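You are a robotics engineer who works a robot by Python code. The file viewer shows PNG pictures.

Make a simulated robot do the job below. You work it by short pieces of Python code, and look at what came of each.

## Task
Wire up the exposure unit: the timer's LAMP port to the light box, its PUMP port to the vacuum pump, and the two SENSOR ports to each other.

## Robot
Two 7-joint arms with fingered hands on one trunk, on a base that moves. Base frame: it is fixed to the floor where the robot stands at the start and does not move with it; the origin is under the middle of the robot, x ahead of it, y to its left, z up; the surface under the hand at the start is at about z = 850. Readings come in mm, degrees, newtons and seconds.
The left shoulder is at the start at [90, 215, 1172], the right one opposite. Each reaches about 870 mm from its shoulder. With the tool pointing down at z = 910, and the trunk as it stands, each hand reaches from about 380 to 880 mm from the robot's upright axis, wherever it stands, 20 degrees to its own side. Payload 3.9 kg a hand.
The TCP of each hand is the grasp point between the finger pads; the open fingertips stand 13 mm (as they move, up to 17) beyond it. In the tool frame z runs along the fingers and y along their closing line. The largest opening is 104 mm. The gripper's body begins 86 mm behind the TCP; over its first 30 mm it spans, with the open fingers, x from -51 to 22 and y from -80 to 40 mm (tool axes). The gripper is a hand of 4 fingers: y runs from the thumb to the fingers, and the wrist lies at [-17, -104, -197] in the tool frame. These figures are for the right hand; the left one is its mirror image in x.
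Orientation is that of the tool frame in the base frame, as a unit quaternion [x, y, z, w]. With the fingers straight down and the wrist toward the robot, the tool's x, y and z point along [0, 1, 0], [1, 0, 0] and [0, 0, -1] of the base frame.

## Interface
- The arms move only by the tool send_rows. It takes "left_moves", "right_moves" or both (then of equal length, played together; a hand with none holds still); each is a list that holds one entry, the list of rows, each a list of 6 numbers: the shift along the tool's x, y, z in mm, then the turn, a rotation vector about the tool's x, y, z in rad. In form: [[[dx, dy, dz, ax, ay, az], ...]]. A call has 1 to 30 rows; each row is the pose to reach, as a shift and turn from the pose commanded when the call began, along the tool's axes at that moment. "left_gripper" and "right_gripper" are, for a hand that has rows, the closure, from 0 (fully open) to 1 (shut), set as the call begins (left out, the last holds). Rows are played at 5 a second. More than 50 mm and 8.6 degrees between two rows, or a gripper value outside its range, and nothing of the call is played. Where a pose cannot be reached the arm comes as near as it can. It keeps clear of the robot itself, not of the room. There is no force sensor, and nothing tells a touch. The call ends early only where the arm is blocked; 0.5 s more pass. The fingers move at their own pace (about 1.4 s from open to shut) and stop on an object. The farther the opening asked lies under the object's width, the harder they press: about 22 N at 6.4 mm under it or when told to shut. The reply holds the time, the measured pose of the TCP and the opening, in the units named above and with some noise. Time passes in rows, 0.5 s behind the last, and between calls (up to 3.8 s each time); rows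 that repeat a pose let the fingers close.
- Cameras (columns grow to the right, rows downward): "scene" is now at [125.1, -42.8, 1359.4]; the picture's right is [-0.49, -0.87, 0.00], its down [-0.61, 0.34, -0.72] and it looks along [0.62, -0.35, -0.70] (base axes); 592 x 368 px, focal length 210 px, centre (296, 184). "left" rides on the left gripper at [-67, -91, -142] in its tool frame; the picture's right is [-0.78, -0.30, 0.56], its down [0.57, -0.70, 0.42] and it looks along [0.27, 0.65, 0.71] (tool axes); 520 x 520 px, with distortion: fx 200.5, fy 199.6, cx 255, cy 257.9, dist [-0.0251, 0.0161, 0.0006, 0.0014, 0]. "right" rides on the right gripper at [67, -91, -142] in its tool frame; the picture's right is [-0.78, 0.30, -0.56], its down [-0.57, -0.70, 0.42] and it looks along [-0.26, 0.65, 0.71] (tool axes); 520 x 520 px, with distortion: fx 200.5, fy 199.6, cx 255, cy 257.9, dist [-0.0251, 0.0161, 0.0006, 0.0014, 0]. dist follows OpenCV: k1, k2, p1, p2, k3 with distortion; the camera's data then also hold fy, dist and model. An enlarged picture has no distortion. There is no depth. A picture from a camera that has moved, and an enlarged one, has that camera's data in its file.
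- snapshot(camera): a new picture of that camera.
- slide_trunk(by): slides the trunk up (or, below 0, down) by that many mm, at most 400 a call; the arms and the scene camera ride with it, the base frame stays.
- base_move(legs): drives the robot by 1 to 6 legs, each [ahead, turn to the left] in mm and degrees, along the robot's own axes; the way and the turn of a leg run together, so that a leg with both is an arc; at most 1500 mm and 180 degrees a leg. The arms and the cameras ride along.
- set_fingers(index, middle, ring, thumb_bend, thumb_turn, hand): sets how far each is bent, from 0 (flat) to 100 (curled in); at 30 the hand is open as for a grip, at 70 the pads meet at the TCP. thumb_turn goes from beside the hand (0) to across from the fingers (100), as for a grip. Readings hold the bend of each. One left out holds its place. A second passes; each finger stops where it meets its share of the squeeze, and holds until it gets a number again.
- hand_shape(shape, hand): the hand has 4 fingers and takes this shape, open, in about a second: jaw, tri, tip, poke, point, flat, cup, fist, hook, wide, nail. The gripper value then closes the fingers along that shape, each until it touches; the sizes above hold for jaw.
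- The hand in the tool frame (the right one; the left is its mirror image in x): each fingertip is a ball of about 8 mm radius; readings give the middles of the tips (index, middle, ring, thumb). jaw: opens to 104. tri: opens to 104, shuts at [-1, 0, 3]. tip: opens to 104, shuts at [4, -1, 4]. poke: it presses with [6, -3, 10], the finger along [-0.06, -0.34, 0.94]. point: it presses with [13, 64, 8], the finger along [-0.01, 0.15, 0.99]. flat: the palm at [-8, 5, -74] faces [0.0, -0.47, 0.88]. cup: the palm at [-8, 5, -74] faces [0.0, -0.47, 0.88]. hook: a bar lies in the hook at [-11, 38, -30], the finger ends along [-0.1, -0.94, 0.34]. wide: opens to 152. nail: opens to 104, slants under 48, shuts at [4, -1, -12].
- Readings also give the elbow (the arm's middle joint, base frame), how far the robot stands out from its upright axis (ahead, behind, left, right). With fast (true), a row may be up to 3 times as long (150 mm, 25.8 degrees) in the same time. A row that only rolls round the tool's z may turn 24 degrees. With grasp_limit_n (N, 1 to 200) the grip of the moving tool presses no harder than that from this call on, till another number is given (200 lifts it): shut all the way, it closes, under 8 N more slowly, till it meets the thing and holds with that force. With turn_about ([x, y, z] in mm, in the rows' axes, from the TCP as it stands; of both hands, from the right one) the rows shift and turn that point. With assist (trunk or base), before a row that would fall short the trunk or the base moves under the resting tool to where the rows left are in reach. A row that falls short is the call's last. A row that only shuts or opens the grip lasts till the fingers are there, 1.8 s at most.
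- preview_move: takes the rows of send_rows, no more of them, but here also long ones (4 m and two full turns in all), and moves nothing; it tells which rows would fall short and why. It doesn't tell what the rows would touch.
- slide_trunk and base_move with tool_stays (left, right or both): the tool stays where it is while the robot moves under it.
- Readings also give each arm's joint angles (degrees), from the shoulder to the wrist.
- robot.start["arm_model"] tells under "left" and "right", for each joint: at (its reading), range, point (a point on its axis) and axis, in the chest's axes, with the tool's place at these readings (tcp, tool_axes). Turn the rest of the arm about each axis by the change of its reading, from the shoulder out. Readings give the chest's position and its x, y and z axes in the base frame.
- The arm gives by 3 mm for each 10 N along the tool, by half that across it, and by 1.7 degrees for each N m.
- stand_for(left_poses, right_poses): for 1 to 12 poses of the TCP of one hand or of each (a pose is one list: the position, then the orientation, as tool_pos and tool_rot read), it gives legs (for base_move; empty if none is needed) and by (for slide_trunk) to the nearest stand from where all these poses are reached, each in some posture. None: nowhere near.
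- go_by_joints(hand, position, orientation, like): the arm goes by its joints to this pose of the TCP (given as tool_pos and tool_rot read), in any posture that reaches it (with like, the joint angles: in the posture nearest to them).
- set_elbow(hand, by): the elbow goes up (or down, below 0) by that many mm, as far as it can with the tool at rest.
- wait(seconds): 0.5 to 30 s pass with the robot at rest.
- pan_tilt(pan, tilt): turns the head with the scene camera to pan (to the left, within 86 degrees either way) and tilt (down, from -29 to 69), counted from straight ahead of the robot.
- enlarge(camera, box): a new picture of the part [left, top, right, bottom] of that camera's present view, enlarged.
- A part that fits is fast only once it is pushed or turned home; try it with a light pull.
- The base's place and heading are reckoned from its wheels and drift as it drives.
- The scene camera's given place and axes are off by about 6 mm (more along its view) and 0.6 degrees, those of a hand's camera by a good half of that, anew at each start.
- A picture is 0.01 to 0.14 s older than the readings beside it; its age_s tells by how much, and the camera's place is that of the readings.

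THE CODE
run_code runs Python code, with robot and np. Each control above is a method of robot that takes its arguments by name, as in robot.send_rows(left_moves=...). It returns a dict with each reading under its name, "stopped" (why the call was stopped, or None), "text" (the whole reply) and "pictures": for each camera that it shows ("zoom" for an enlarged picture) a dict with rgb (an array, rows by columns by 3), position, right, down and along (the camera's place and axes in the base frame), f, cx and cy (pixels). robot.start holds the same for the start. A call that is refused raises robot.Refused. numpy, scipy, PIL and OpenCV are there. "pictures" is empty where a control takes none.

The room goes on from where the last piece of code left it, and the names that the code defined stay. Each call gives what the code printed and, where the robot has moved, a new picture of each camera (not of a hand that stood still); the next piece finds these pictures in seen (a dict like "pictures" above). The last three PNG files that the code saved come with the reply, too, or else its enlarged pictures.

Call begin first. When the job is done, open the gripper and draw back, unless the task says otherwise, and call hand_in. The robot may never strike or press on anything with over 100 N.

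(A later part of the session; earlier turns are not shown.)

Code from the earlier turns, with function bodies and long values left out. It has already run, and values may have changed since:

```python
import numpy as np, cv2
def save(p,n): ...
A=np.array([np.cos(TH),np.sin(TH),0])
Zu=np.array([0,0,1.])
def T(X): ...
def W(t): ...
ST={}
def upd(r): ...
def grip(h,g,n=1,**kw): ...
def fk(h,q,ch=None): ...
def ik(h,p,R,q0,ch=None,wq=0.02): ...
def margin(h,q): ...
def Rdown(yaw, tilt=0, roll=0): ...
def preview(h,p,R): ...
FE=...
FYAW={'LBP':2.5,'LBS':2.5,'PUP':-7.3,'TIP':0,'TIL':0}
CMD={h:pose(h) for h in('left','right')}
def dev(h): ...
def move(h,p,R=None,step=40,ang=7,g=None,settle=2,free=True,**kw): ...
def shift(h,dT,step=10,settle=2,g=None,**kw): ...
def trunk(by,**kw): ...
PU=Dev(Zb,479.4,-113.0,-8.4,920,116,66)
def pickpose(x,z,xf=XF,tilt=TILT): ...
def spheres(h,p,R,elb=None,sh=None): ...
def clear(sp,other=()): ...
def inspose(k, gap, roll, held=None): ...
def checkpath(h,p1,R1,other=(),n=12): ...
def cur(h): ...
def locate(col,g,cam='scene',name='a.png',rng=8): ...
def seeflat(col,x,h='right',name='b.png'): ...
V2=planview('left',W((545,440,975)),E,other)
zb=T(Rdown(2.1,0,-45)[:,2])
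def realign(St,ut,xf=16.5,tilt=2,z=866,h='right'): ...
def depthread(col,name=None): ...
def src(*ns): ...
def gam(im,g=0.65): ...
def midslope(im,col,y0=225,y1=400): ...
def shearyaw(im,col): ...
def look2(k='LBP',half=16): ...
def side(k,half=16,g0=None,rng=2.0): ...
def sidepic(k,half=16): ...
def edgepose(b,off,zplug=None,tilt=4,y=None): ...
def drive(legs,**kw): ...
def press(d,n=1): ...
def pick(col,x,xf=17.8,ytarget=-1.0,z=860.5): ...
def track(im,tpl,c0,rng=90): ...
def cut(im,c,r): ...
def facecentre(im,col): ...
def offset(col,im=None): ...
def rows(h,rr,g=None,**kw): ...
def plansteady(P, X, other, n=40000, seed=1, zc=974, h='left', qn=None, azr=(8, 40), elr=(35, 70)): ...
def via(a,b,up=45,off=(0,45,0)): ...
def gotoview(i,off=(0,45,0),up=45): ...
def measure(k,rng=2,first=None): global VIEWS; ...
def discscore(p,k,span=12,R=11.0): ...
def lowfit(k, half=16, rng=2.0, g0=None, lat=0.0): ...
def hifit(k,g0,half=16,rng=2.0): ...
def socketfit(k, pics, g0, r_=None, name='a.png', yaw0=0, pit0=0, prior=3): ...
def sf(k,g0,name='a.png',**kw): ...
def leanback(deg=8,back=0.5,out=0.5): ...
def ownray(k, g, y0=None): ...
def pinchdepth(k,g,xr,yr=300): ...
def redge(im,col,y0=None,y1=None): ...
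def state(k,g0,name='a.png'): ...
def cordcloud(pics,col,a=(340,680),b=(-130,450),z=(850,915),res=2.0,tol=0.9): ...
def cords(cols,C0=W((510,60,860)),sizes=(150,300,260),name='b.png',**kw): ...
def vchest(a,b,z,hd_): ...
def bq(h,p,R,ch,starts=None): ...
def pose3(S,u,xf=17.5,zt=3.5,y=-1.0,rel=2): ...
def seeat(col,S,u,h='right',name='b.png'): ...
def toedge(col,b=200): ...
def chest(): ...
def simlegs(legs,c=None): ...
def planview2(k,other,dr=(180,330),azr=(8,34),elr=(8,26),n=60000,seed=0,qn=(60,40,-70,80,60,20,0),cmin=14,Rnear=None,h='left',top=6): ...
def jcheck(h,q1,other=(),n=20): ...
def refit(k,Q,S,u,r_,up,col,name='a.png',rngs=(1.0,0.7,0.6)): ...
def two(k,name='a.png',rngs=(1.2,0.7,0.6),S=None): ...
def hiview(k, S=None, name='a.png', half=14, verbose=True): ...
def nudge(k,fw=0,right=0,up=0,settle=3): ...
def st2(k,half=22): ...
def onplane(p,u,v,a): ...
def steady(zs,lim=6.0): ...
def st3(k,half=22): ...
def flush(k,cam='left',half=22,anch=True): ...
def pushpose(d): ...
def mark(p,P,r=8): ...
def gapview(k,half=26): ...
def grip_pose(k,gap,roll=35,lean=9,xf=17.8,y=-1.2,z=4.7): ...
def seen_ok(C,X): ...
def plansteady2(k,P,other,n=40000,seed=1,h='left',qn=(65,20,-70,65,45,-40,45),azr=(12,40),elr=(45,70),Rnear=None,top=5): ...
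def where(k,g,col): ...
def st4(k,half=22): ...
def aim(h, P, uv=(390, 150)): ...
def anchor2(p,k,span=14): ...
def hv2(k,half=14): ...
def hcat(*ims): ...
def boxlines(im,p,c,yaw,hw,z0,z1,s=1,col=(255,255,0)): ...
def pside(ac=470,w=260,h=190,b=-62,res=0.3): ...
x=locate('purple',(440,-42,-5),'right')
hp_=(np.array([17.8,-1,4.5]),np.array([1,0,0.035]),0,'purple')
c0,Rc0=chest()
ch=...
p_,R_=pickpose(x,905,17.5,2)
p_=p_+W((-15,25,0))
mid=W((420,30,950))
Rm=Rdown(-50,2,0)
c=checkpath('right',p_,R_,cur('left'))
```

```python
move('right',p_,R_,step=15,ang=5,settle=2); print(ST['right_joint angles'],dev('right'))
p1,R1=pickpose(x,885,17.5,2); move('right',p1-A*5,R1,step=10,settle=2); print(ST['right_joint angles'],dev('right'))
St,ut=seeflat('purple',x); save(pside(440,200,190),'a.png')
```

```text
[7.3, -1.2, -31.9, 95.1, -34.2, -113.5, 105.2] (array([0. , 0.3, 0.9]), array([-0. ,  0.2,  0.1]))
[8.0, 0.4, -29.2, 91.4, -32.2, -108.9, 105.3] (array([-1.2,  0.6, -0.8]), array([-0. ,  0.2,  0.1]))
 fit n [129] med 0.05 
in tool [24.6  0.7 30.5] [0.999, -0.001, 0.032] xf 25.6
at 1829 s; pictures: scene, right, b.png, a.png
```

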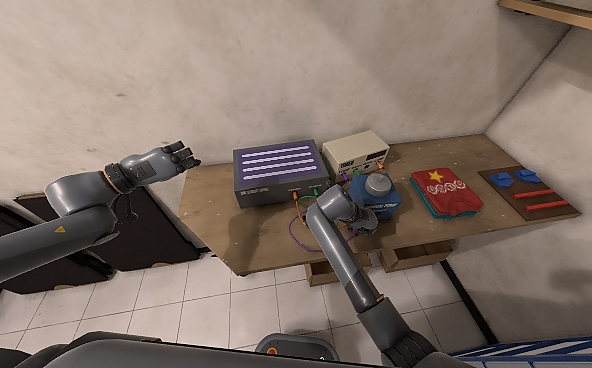

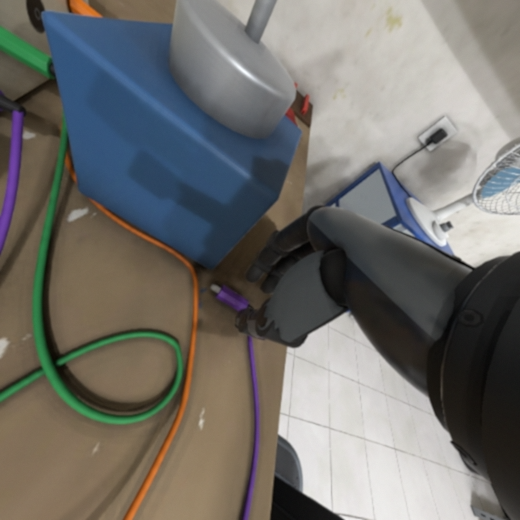

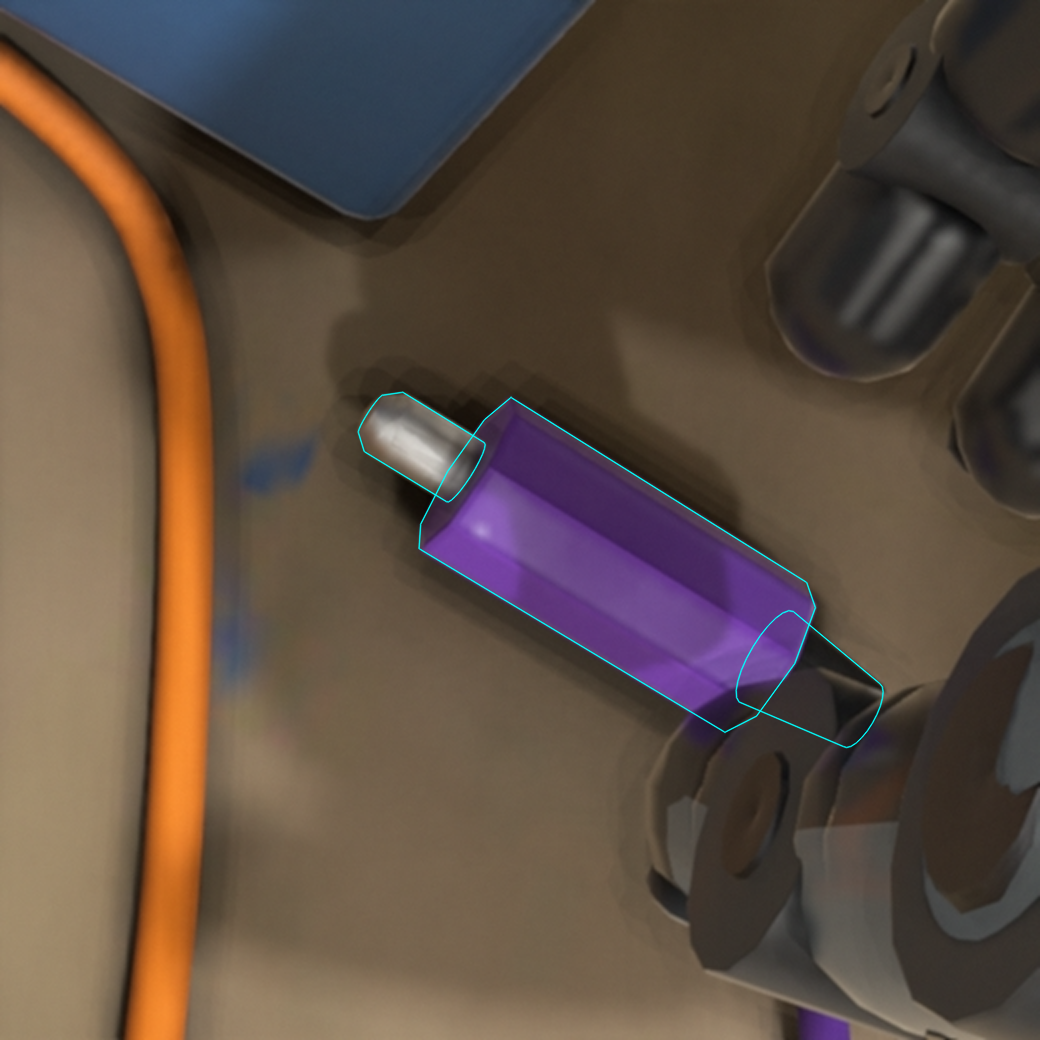

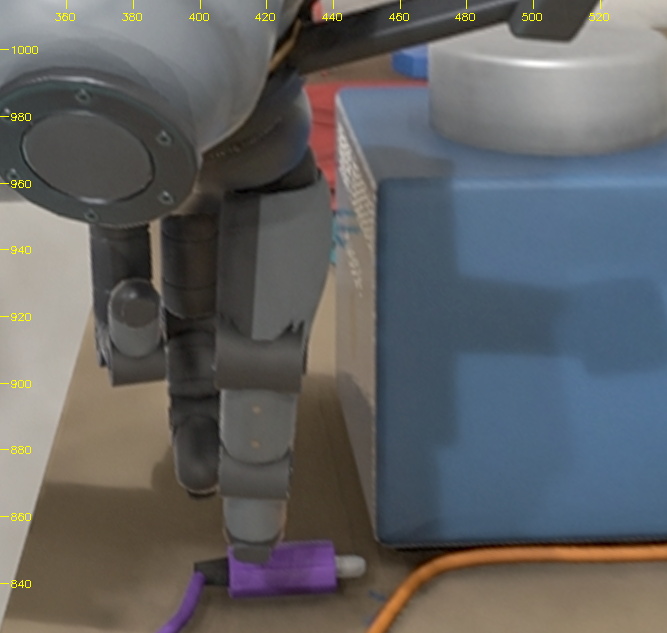

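```python
x=realign(St,ut,xf=17.8,z=872); print(dev('right'),ST['right_joint angles'])
St,ut=seeflat('purple',x); save(pside(440,200,190),'a.png')
```

```text
plug [442.  -41.3  -6.1]
(array([-0.5, -0.5, -0.1]), array([-0. ,  0.3,  0. ])) [9.1, 0.2, -28.7, 88.3, -31.6, -106.9, 106.3]
 fit n [89] med 0.03 
in tool [17.2 -1.2 18.3] [0.999, -0.002, 0.034] xf 17.8
at 1830 s; pictures: scene, right, b.png, a.png
```

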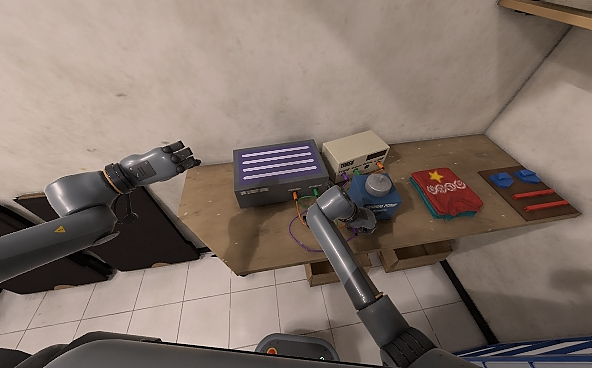

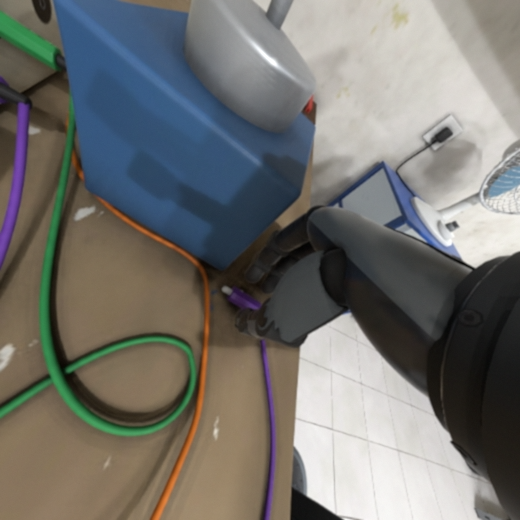

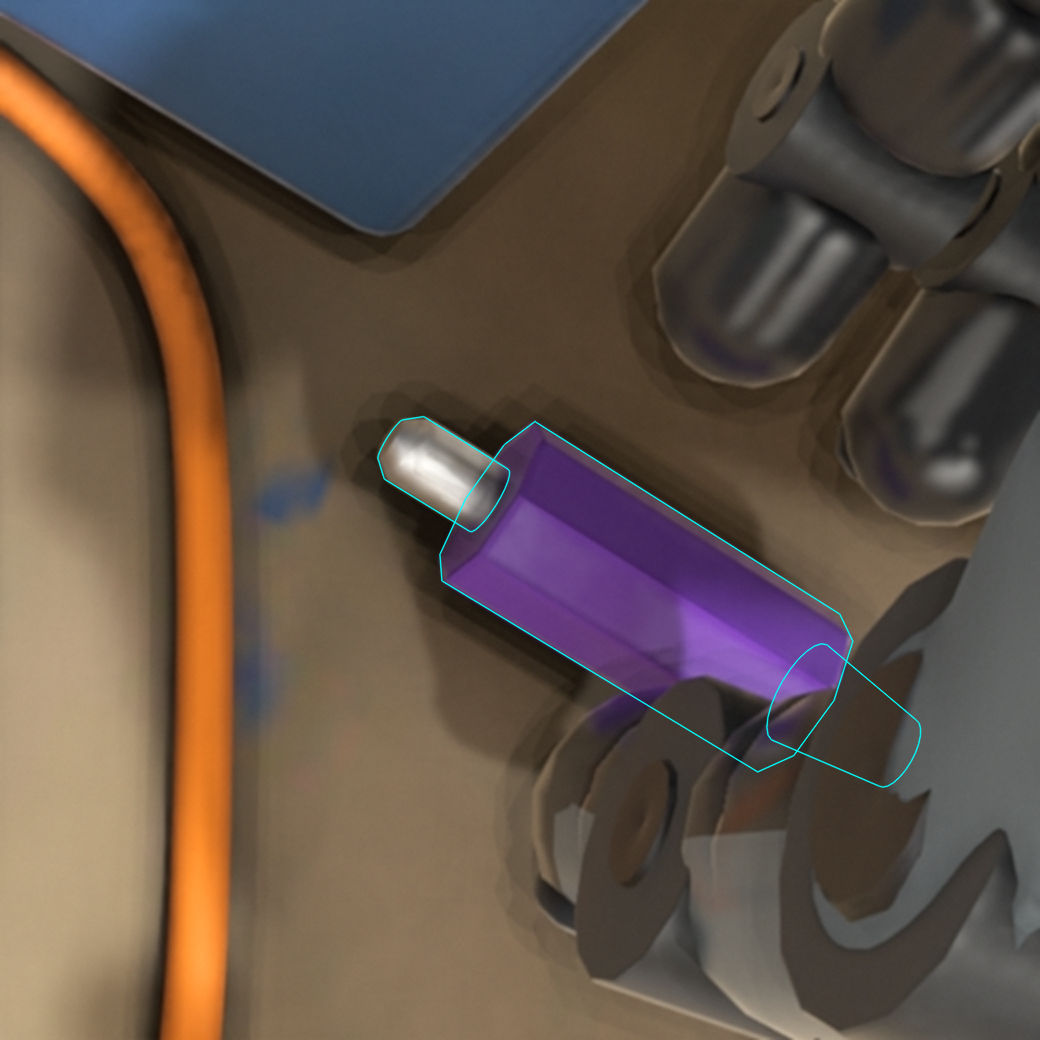

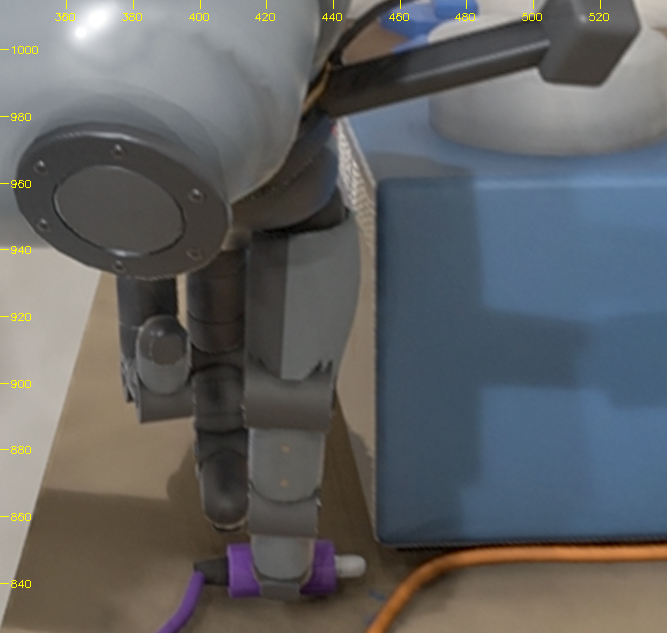

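```python
r=pick('purple',x); print(r)
```

```text
fit n [88] med 0.03 
in tool [17.2 -1.2 18.3] [0.999, -0.002, 0.034] xf 17.8
plug [442.1 -40.1  -5.9]
 fit n [88] med 0.02 
in tool [17.2 -0.9 11.8] [0.999, -0.003, 0.033] xf 17.6
residual [-0.2  0.1  0. ]
[ 1.7 -1.2  2.6]
[[7.5, 10.4, 2.9], [-11.2, 9.8, 4.3], [-30.2, -7.7, -59.0], [-0.1, -14.5, 3.1]] 5.5
[[7.5, 10.4, 2.9], [-11.2, 9.8, 4.3], [-29.7, -6.4, -61.6], [-0.1, -14.5, 3.1]] 5.6
 fit n [89] med 0.04 
plug in tool [16.7 -1.5  9.4] [0.997, 0.045, 0.065] xf 17.2 roll 5
 fit n [88] med 0.04 
plug in tool [16.8 -1.7  9.1] [0.997, 0.043, 0.06] xf 17.2 roll 5
  mid [-0.4 -2.4  8.1] z if y=-2.2: 8.5 tips [[7.5, 10.4, 2.9], [-11.2, 9.8, 4.3], [-0.1, -14.5, 3.1]] 5.6 dev [-0.4  1.9  1. ]
8.461882084411917
at 1836 s; pictures: scene, right, b.png
```

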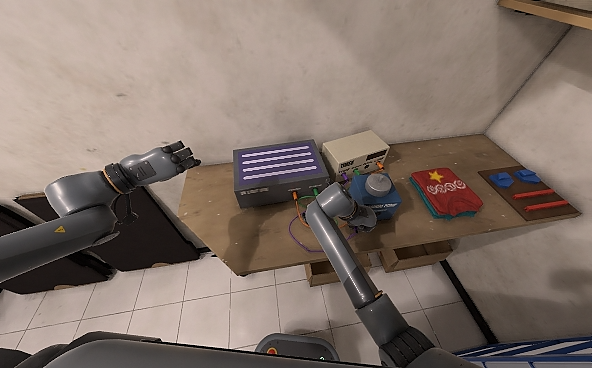

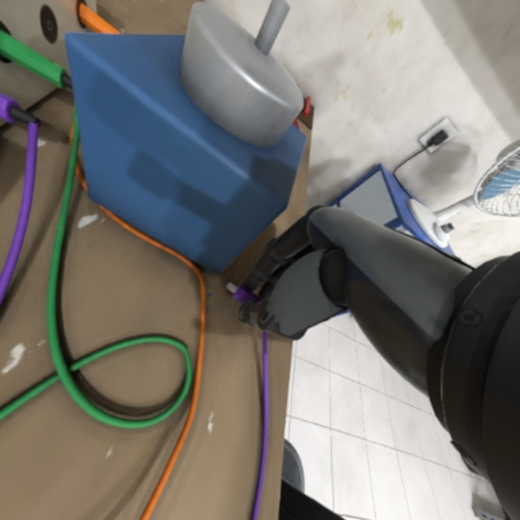

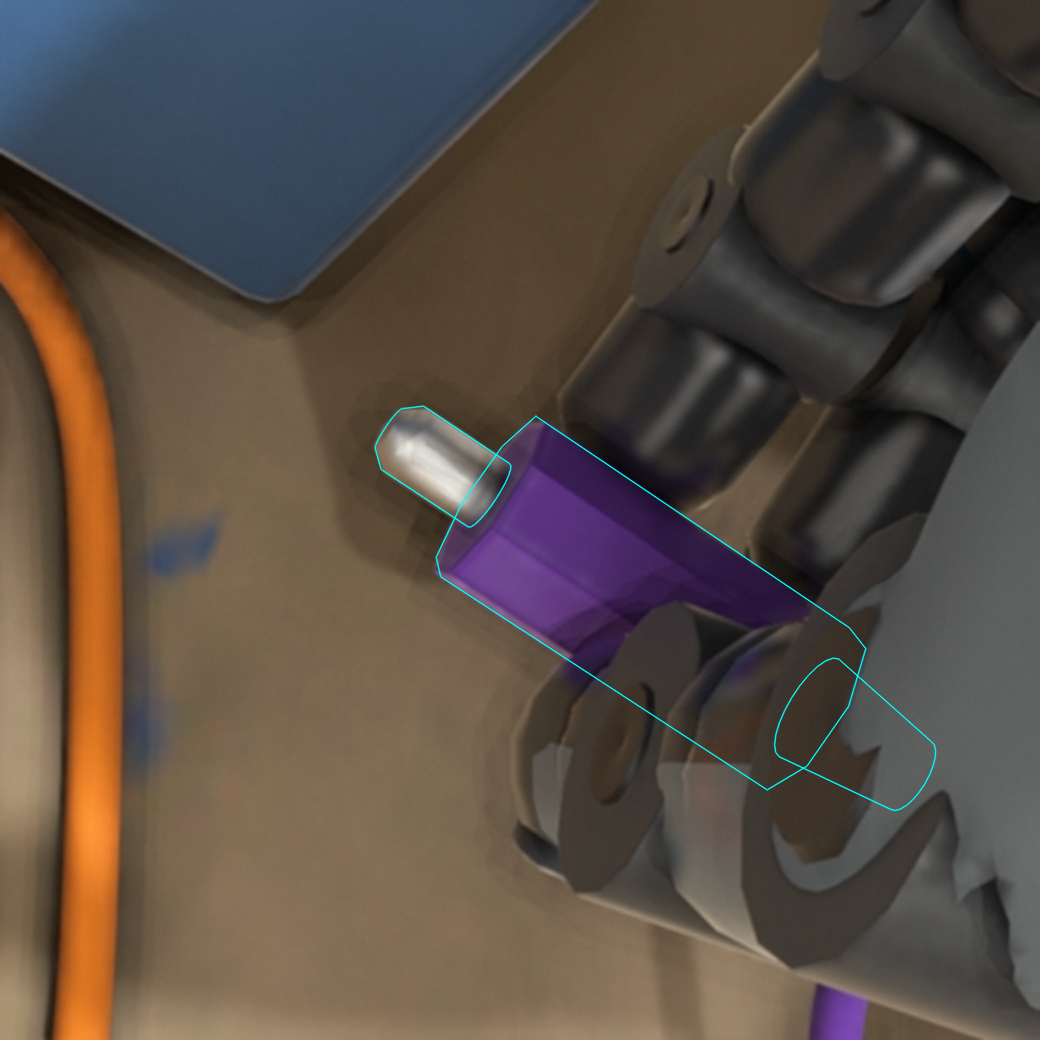

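```python
pe,Re,E=edgepose(200,14,tilt=2)
q=np.array(ST['right_joint angles']); 
ways=[(W((410,0,905)),Rdown(-80,2,0)),(W((420,70,935)),Rdown(-45,2,-5)),(W((490,190,975)),Rdown(-2,2,-18)),(pe-W(zb)*15,Re),(pe,Re)]
for p_,R_ in ways:
    q,e=ik('right',p_,R_,q); print(T(p_),round(e,2),round(margin('right',q)),q.round(),np.round(clear(spheres('right',p_,R_,fk('right',q)[2][3]),cur('left'))))
pl=V2[2][1]; print(T(pl),checkpath('left',pl,V2[2][2],spheres('right',pe,Re,fk('right',q)[2][3])),ST['left_joint angles'],T(CMD['left'][0]))
print(bq('left',pl,V2[2][2],chest()))
```

```text
[410.   0. 905.] 0.0 9 [   4.    4.  -37.  101.  -32. -106.   95.] [ 21. 266.]
[420.  70. 935.] 0.0 19 [  5.  13. -50. 111. -30. -96.  78.] [ 75. 216.]
[490. 190. 975.] 0.0 34 [ 18.  17. -59. 110. -21. -69.  61.] [ 67. 182.]
[558.6 199.  994.5] 0.01 44 [ 23.  21. -63.  93. -55. -46.  92.] [ 32. 189.]
[569.2 199.4 983.9] 0.0 43 [ 24.  20. -63.  89. -56. -45.  95.] [ 17. 194.]
[ 692.2  354.  1021.8] [ 33. 111.  17.   0.] [-48.3, 89.2, 15.9, 127.8, 38.4, 31.4, -26.6] [ 550.6  413.6 1167.8]
(np.float64(0.0003603582428638904), 51.735106714406086, array([  3.2,  43.8, -22.3,  92.3,  -9. ,  14. , -14.8]))
at 1836 s; pictures: none, as the robot has not moved
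```

```python
shift('right',(-12,8,5),step=6,settle=0)
for p_,R_ in ways[:2]:
    move('right',p_,R_,step=10,ang=3,settle=1); depthread('purple',name='b.png')
```

```text
fit n [74] med 0.03 
plug in tool [16.7 -1.8  9. ] [0.998, 0.033, 0.045] xf 17.0 roll 7
  mid [-0.3 -2.3  8.3] z if y=-2.2: 8.5 tips [[7.5, 10.4, 2.9], [-11.2, 9.8, 4.3], [-0.1, -14.5, 3.1]] 5.6 dev [-1.  -0.3  1. ]
 fit n [88] med 0.05 
plug in tool [16.4 -1.5  9.4] [0.999, 0.024, 0.027] xf 16.6 roll 5
  mid [-0.2 -1.9  9. ] z if y=-2.2: 8.5 tips [[7.5, 10.4, 2.9], [-11.2, 9.8, 4.3], [-0.1, -14.5, 3.1]] 5.6 dev [ 0.5 -0.8  1.4]
at 1841 s; pictures: scene, right, b.png
```

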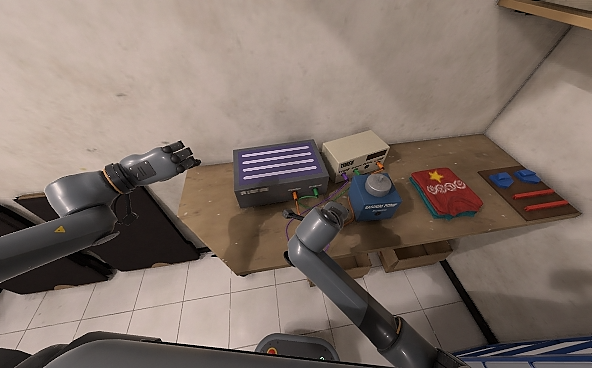

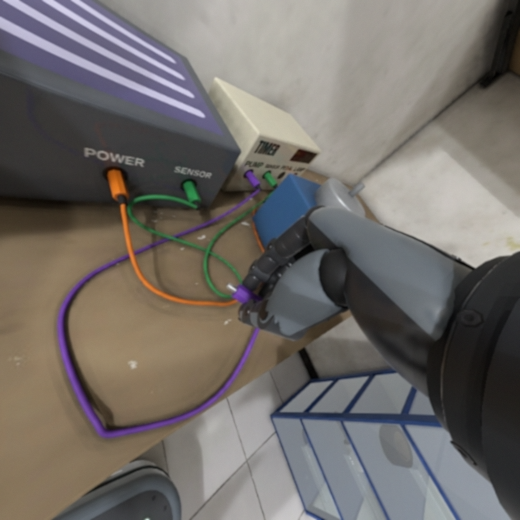

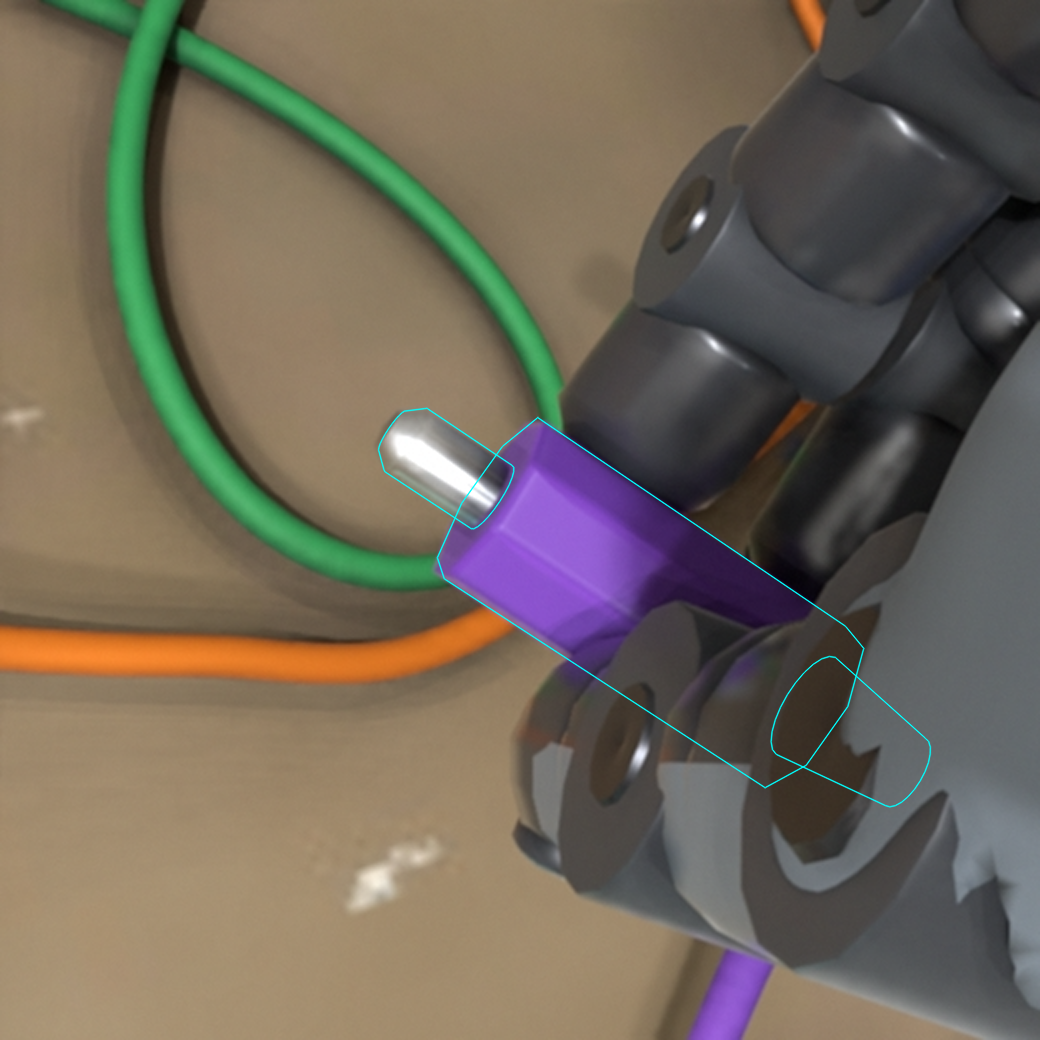

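```python
im=toedge('purple',b=200); o,im2=offset('purple'); save(hcat(cv2.resize(im,(600,600)),im2),'a.png')
```

```text
[ 33. 112.  17.   0.]
dev left [-1.4 -0.2  4. ] [-0.2 -0.1 -0.1]
 fit n [80] med 0.04 
plug in tool [16.9 -1.8  8.8] [0.996, 0.057, 0.075] xf 17.3 roll 8
  mid [-0.4 -2.8  7.5] z if y=-2.2: 8.5 tips [[7.5, 10.4, 2.9], [-11.2, 9.8, 4.3], [-0.1, -14.5, 3.1]] 5.9 dev [-0.2  0.5  0.2]
  edge gap 16.8 side -0.3 plug mid in cmd tool [-0.4 -2.2  6.3] axis [0.997, 0.05, 0.052] roll 21
  edge gap 3.5 side 0.3 plug mid in cmd tool [ 0.5 -1.9  6.8] axis [0.997, 0.051, 0.05] roll 22
  edge gap 2.0 side -0.1 plug mid in cmd tool [-0.8 -2.5  5.3] axis [0.998, 0.05, 0.024] roll 23
   offset 2.90 span 24.9 (0.85 0.84) dev [0.6 0.2 0.9] 5.9
at 1853 s; pictures: scene, right, left, a.png
```

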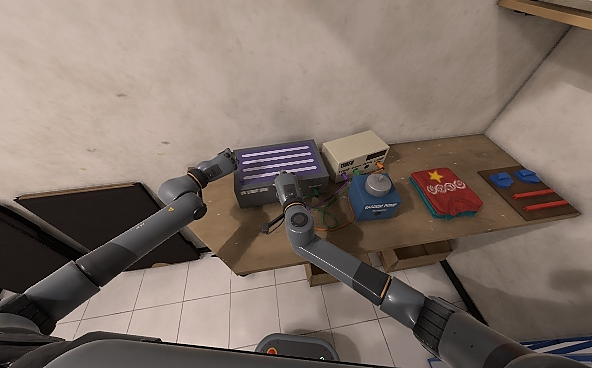

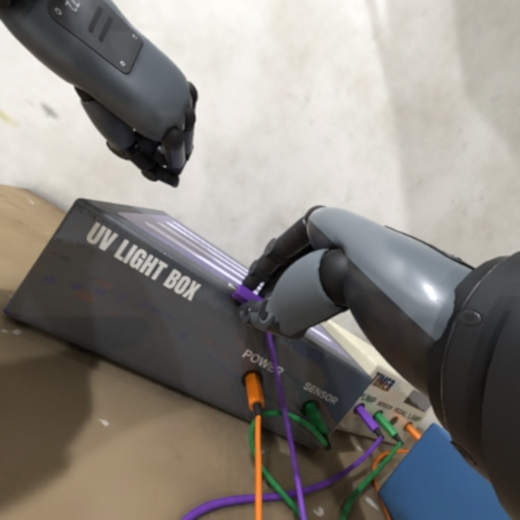

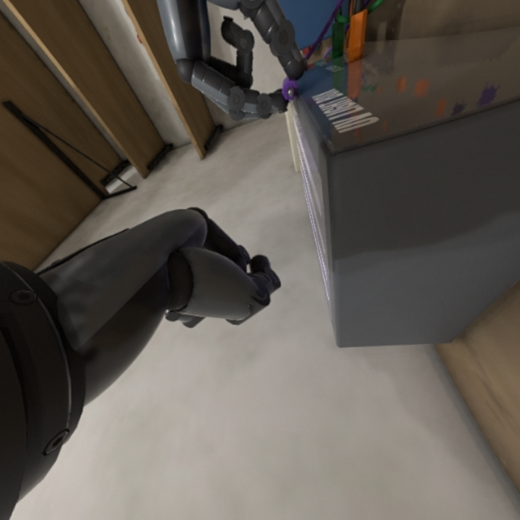

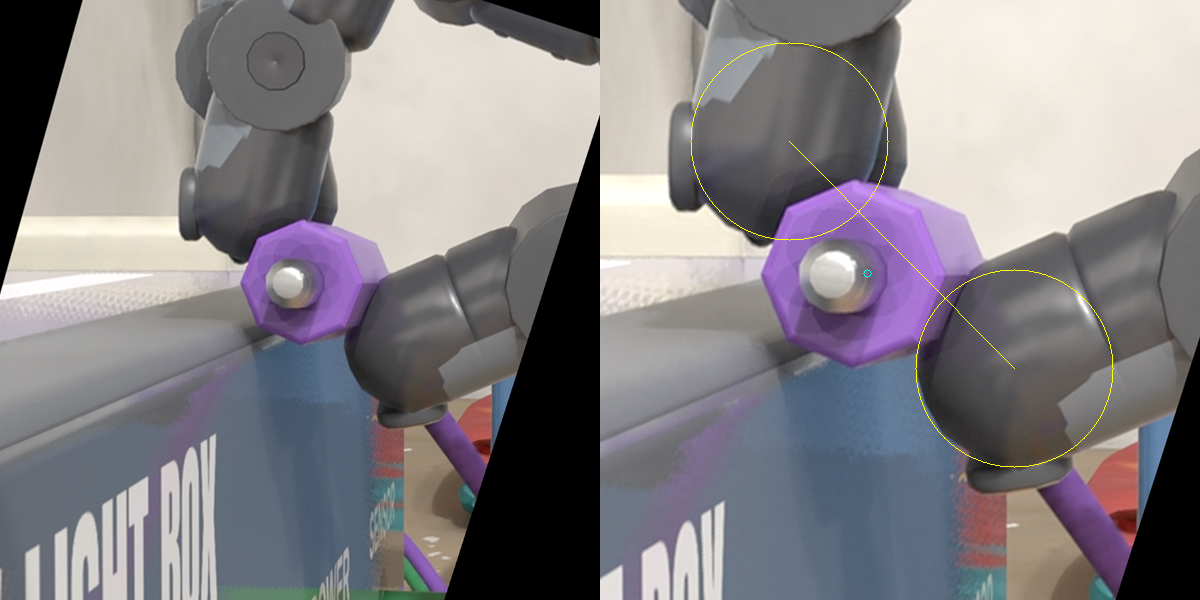

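```python
ims=[]
for i in range(3):
    press(0.8); o,im2=offset('purple'); ims.append(im2[100:500,50:550])
save(hcat(*ims),'a.png')
```

```text
offset 2.89 span 24.9 (0.86 0.83) dev [-0.   0.3  1.4] 5.9
   offset 2.77 span 24.9 (0.85 0.83) dev [-0.7  0.3  1.7] 5.9
dev right [-3.2  0.2  2.5] [ 0.  -0.2 -0.2]
   offset 2.51 span 24.9 (0.85 0.80) dev [-3.2  0.2  2.5] 5.9
at 1855 s; pictures: scene, a.png
```

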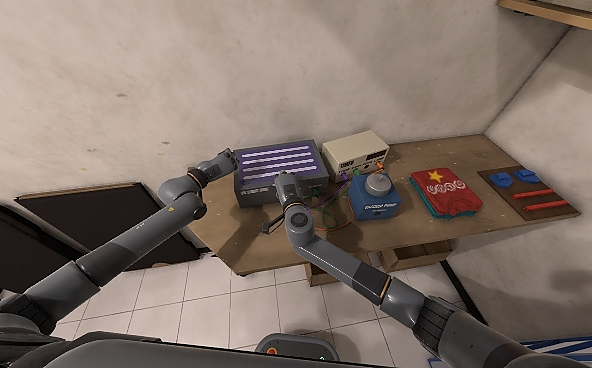

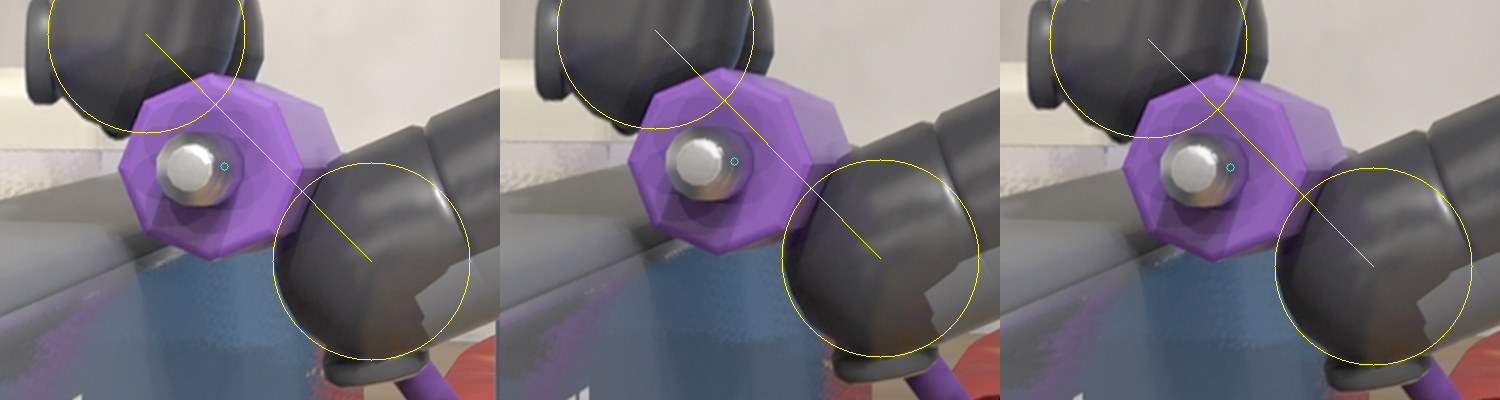

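```python
ims=[]
press(-0.7); o,im2=offset('purple')
for L in (3,2,1.5):
    rows('right',[[0]*6]*3,1.0,grasp_limit_n=L); o,im2=offset('purple'); ims.append(im2[100:500,50:550])
    if o<1.5: break
save(hcat(*ims),'a.png')
```

```text
offset 2.70 span 24.9 (0.85 0.82) dev [-2.8  0.3  2.1] 5.9
   offset 2.67 span 25.2 (0.86 0.82) dev [-3.   0.3  1.9] 5.4
   offset 2.72 span 25.3 (0.84 0.83) dev [-2.9  0.2  1.9] 7.1
   offset 2.69 span 25.6 (0.82 0.82) dev [-2.8  0.2  1.8] 7.2
at 1858 s; pictures: scene, a.png
```

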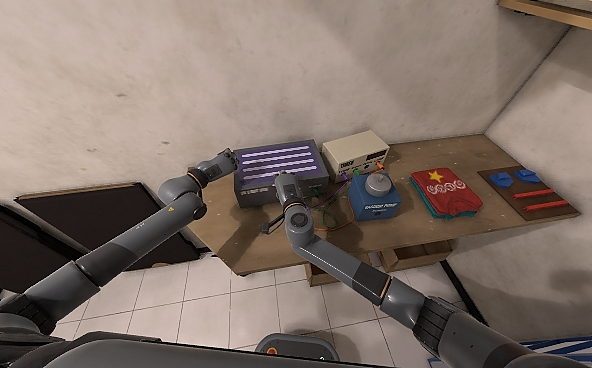

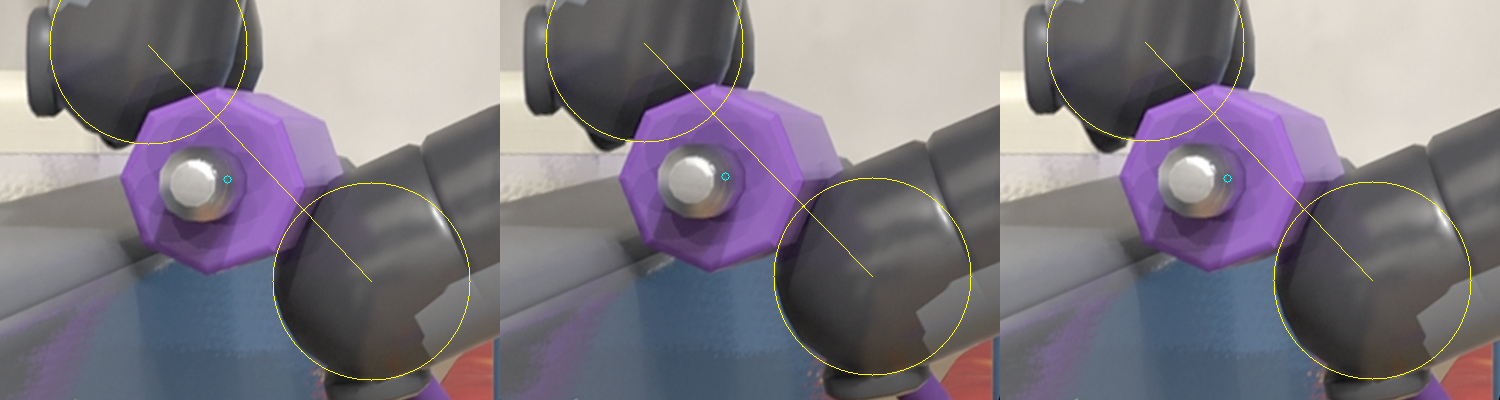

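```python
ims=[]
for i in range(3):
    press(0.6); o,im2=offset('purple'); ims.append(im2[100:500,50:550])
    if o<1.6: break
save(hcat(*ims),'a.png')
```

```text
offset 2.36 span 25.6 (0.82 0.82) dev [-2.9  0.4  2. ] 7.1
dev right [-3.2  0.3  2.4] [-0.  -0.1 -0.1]
   offset 2.28 span 25.6 (0.82 0.82) dev [-3.2  0.3  2.4] 7.1
   offset 1.89 span 25.6 (0.82 0.79) dev [-1.9 -1.1  2. ] 7.1
at 1860 s; pictures: scene, a.png
```

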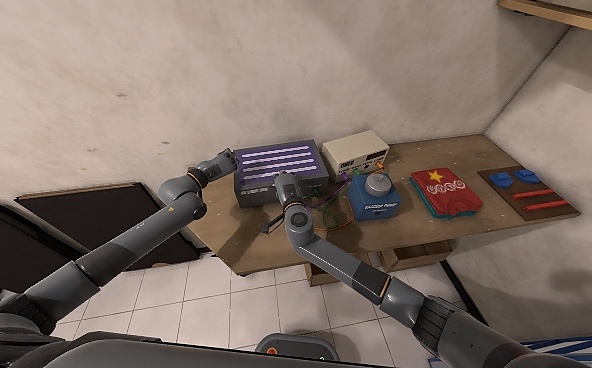

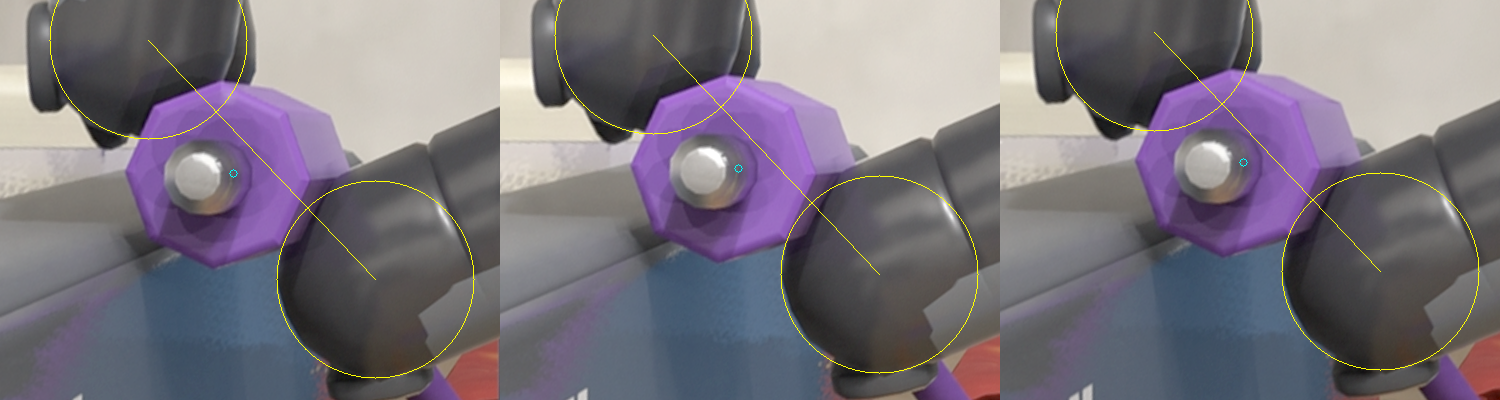

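```python
ims=[]
for i in range(3):
    press(0.5); o,im2=offset('purple'); ims.append(im2[100:500,50:550])
    if o<1.45: break
save(hcat(*ims),'a.png')
```

```text
offset 1.85 span 25.6 (0.82 0.79) dev [-2.3 -0.7  2.3] 7.1
   offset 0.19 span 25.7 (0.84 0.77) dev [-1.6  0.7  1.9] 7.2
at 1862 s; pictures: scene, a.png
```

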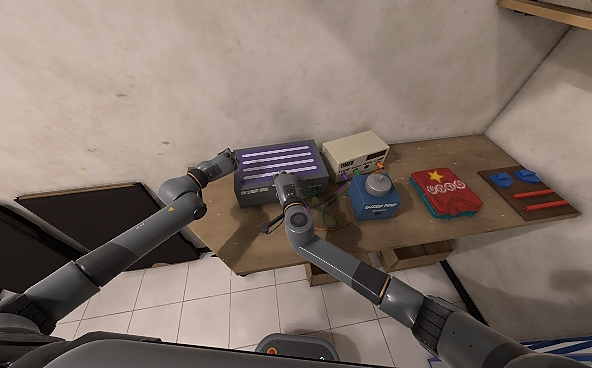

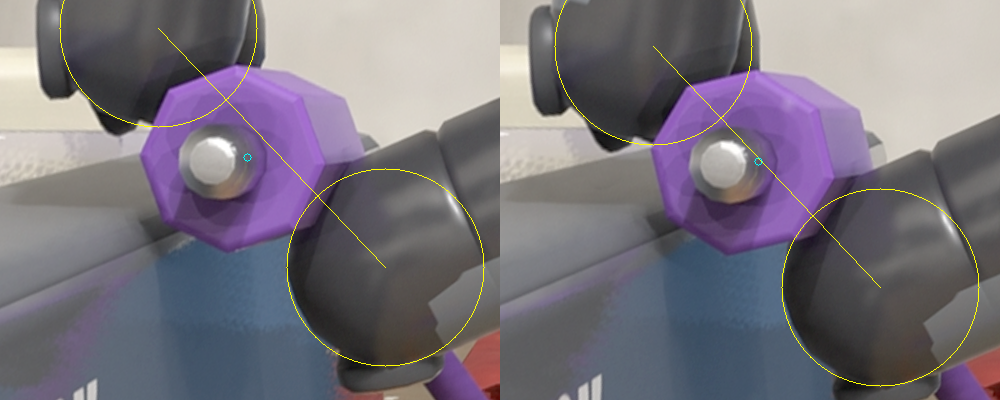

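```python
ims=[]
rows('right',[[0]*6]*3,1.0,grasp_limit_n=3); o,im2=offset('purple')
press(-1.2); o,im2=offset('purple')
for L in (5,8,12):
    rows('right',[[0]*6]*3,1.0,grasp_limit_n=L); o,im2=offset('purple'); ims.append(im2[100:500,50:550])
    if o<-0.8 or o>2.2: break
save(hcat(*ims),'a.png')
```

```text
offset -0.04 span 25.8 (0.86 0.75) dev [-1.6  0.4  1.8] 5.0
   offset 0.19 span 25.9 (0.84 0.77) dev [-0.8  0.6  1.4] 5.6
   offset 0.04 span 25.5 (0.83 0.78) dev [-0.6  0.5  1.3] 6.6
   offset -0.03 span 25.2 (0.85 0.77) dev [-0.5  0.5  1.5] 6.0
   offset 0.03 span 24.6 (0.81 0.76) dev [-0.4  0.4  1.4] 6.2
at 1865 s; pictures: scene, a.png
```

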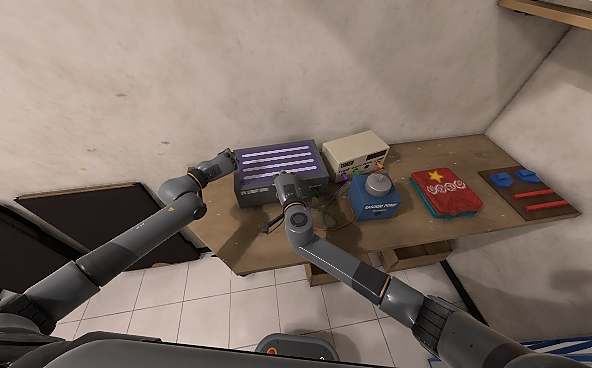

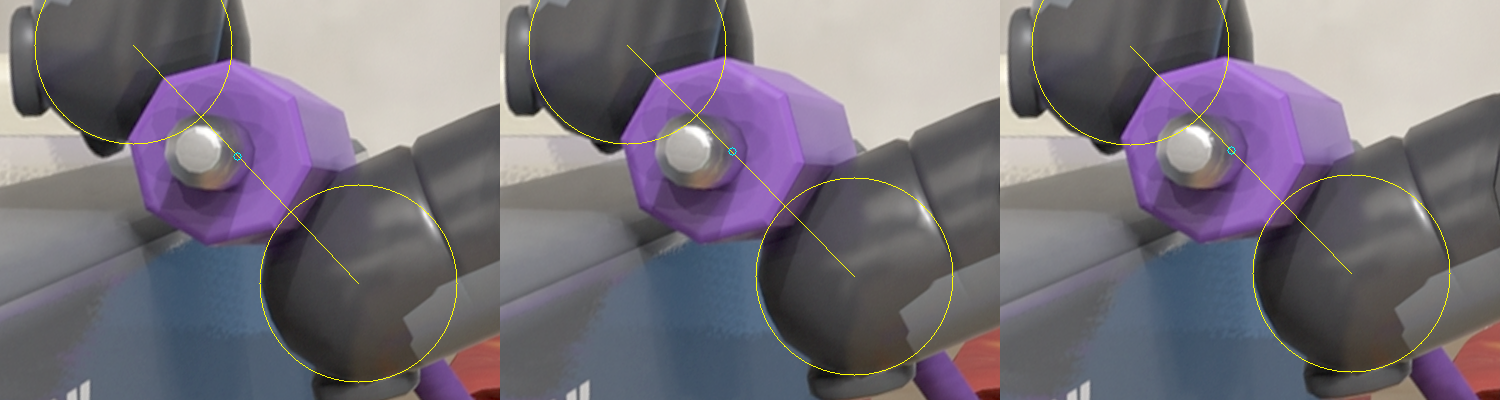

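```python
shift('right',np.array(zb)*-12,step=4); o,im2=offset('purple'); depthread('purple',name='b.png'); save(im2,'a.png')
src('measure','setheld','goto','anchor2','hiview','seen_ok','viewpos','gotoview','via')
```

```text
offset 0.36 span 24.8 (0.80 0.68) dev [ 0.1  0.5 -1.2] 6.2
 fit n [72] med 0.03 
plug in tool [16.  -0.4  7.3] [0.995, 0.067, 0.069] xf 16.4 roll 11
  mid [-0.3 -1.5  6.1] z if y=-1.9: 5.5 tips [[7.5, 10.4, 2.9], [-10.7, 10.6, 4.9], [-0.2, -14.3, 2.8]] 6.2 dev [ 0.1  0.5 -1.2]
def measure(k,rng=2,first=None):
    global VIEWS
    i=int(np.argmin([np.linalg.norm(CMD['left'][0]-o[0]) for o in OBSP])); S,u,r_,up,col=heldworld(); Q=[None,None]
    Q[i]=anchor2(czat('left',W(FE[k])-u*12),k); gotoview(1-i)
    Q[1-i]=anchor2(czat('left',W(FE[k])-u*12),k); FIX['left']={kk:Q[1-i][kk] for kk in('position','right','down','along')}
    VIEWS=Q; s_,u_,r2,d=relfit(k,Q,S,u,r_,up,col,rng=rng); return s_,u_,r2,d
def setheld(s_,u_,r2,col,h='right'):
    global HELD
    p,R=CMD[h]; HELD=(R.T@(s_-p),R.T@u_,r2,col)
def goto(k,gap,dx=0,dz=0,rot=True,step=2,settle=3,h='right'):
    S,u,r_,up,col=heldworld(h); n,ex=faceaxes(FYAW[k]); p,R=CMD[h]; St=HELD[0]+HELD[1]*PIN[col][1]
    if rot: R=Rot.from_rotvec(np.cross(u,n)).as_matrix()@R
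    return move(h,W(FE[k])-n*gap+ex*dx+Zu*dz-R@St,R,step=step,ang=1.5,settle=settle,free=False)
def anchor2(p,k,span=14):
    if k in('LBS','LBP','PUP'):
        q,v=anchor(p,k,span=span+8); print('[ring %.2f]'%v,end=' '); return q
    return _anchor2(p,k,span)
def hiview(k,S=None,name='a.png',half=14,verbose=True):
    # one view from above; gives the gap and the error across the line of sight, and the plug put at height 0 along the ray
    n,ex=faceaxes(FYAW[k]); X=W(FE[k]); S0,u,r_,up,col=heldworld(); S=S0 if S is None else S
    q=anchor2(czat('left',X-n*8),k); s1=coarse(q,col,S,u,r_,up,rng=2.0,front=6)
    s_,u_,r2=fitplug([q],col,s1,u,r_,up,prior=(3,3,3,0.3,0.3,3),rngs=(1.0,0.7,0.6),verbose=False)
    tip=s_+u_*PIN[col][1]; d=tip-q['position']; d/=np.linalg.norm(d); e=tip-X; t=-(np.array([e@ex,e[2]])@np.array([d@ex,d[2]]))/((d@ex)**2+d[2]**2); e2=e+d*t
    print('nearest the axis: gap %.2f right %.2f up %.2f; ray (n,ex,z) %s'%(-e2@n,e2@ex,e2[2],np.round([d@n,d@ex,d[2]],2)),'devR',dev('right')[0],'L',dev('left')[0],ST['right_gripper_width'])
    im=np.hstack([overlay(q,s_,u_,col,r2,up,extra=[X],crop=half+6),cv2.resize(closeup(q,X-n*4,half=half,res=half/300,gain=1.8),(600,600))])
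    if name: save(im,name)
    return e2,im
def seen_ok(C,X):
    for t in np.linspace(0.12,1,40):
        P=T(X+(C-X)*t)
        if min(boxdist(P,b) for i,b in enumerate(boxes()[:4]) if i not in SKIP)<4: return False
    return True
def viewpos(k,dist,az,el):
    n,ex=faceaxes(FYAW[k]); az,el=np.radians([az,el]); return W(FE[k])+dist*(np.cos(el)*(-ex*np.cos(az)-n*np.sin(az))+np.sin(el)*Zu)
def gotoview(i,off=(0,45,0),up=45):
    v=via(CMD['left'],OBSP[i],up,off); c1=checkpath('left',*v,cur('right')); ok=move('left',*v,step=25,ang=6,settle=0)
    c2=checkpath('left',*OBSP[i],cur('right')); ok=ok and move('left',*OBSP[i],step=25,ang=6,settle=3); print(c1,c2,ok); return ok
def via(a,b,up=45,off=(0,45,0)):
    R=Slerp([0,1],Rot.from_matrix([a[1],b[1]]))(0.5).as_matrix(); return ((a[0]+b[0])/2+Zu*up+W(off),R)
at 1866 s; pictures: scene, right, b.png, a.png
```

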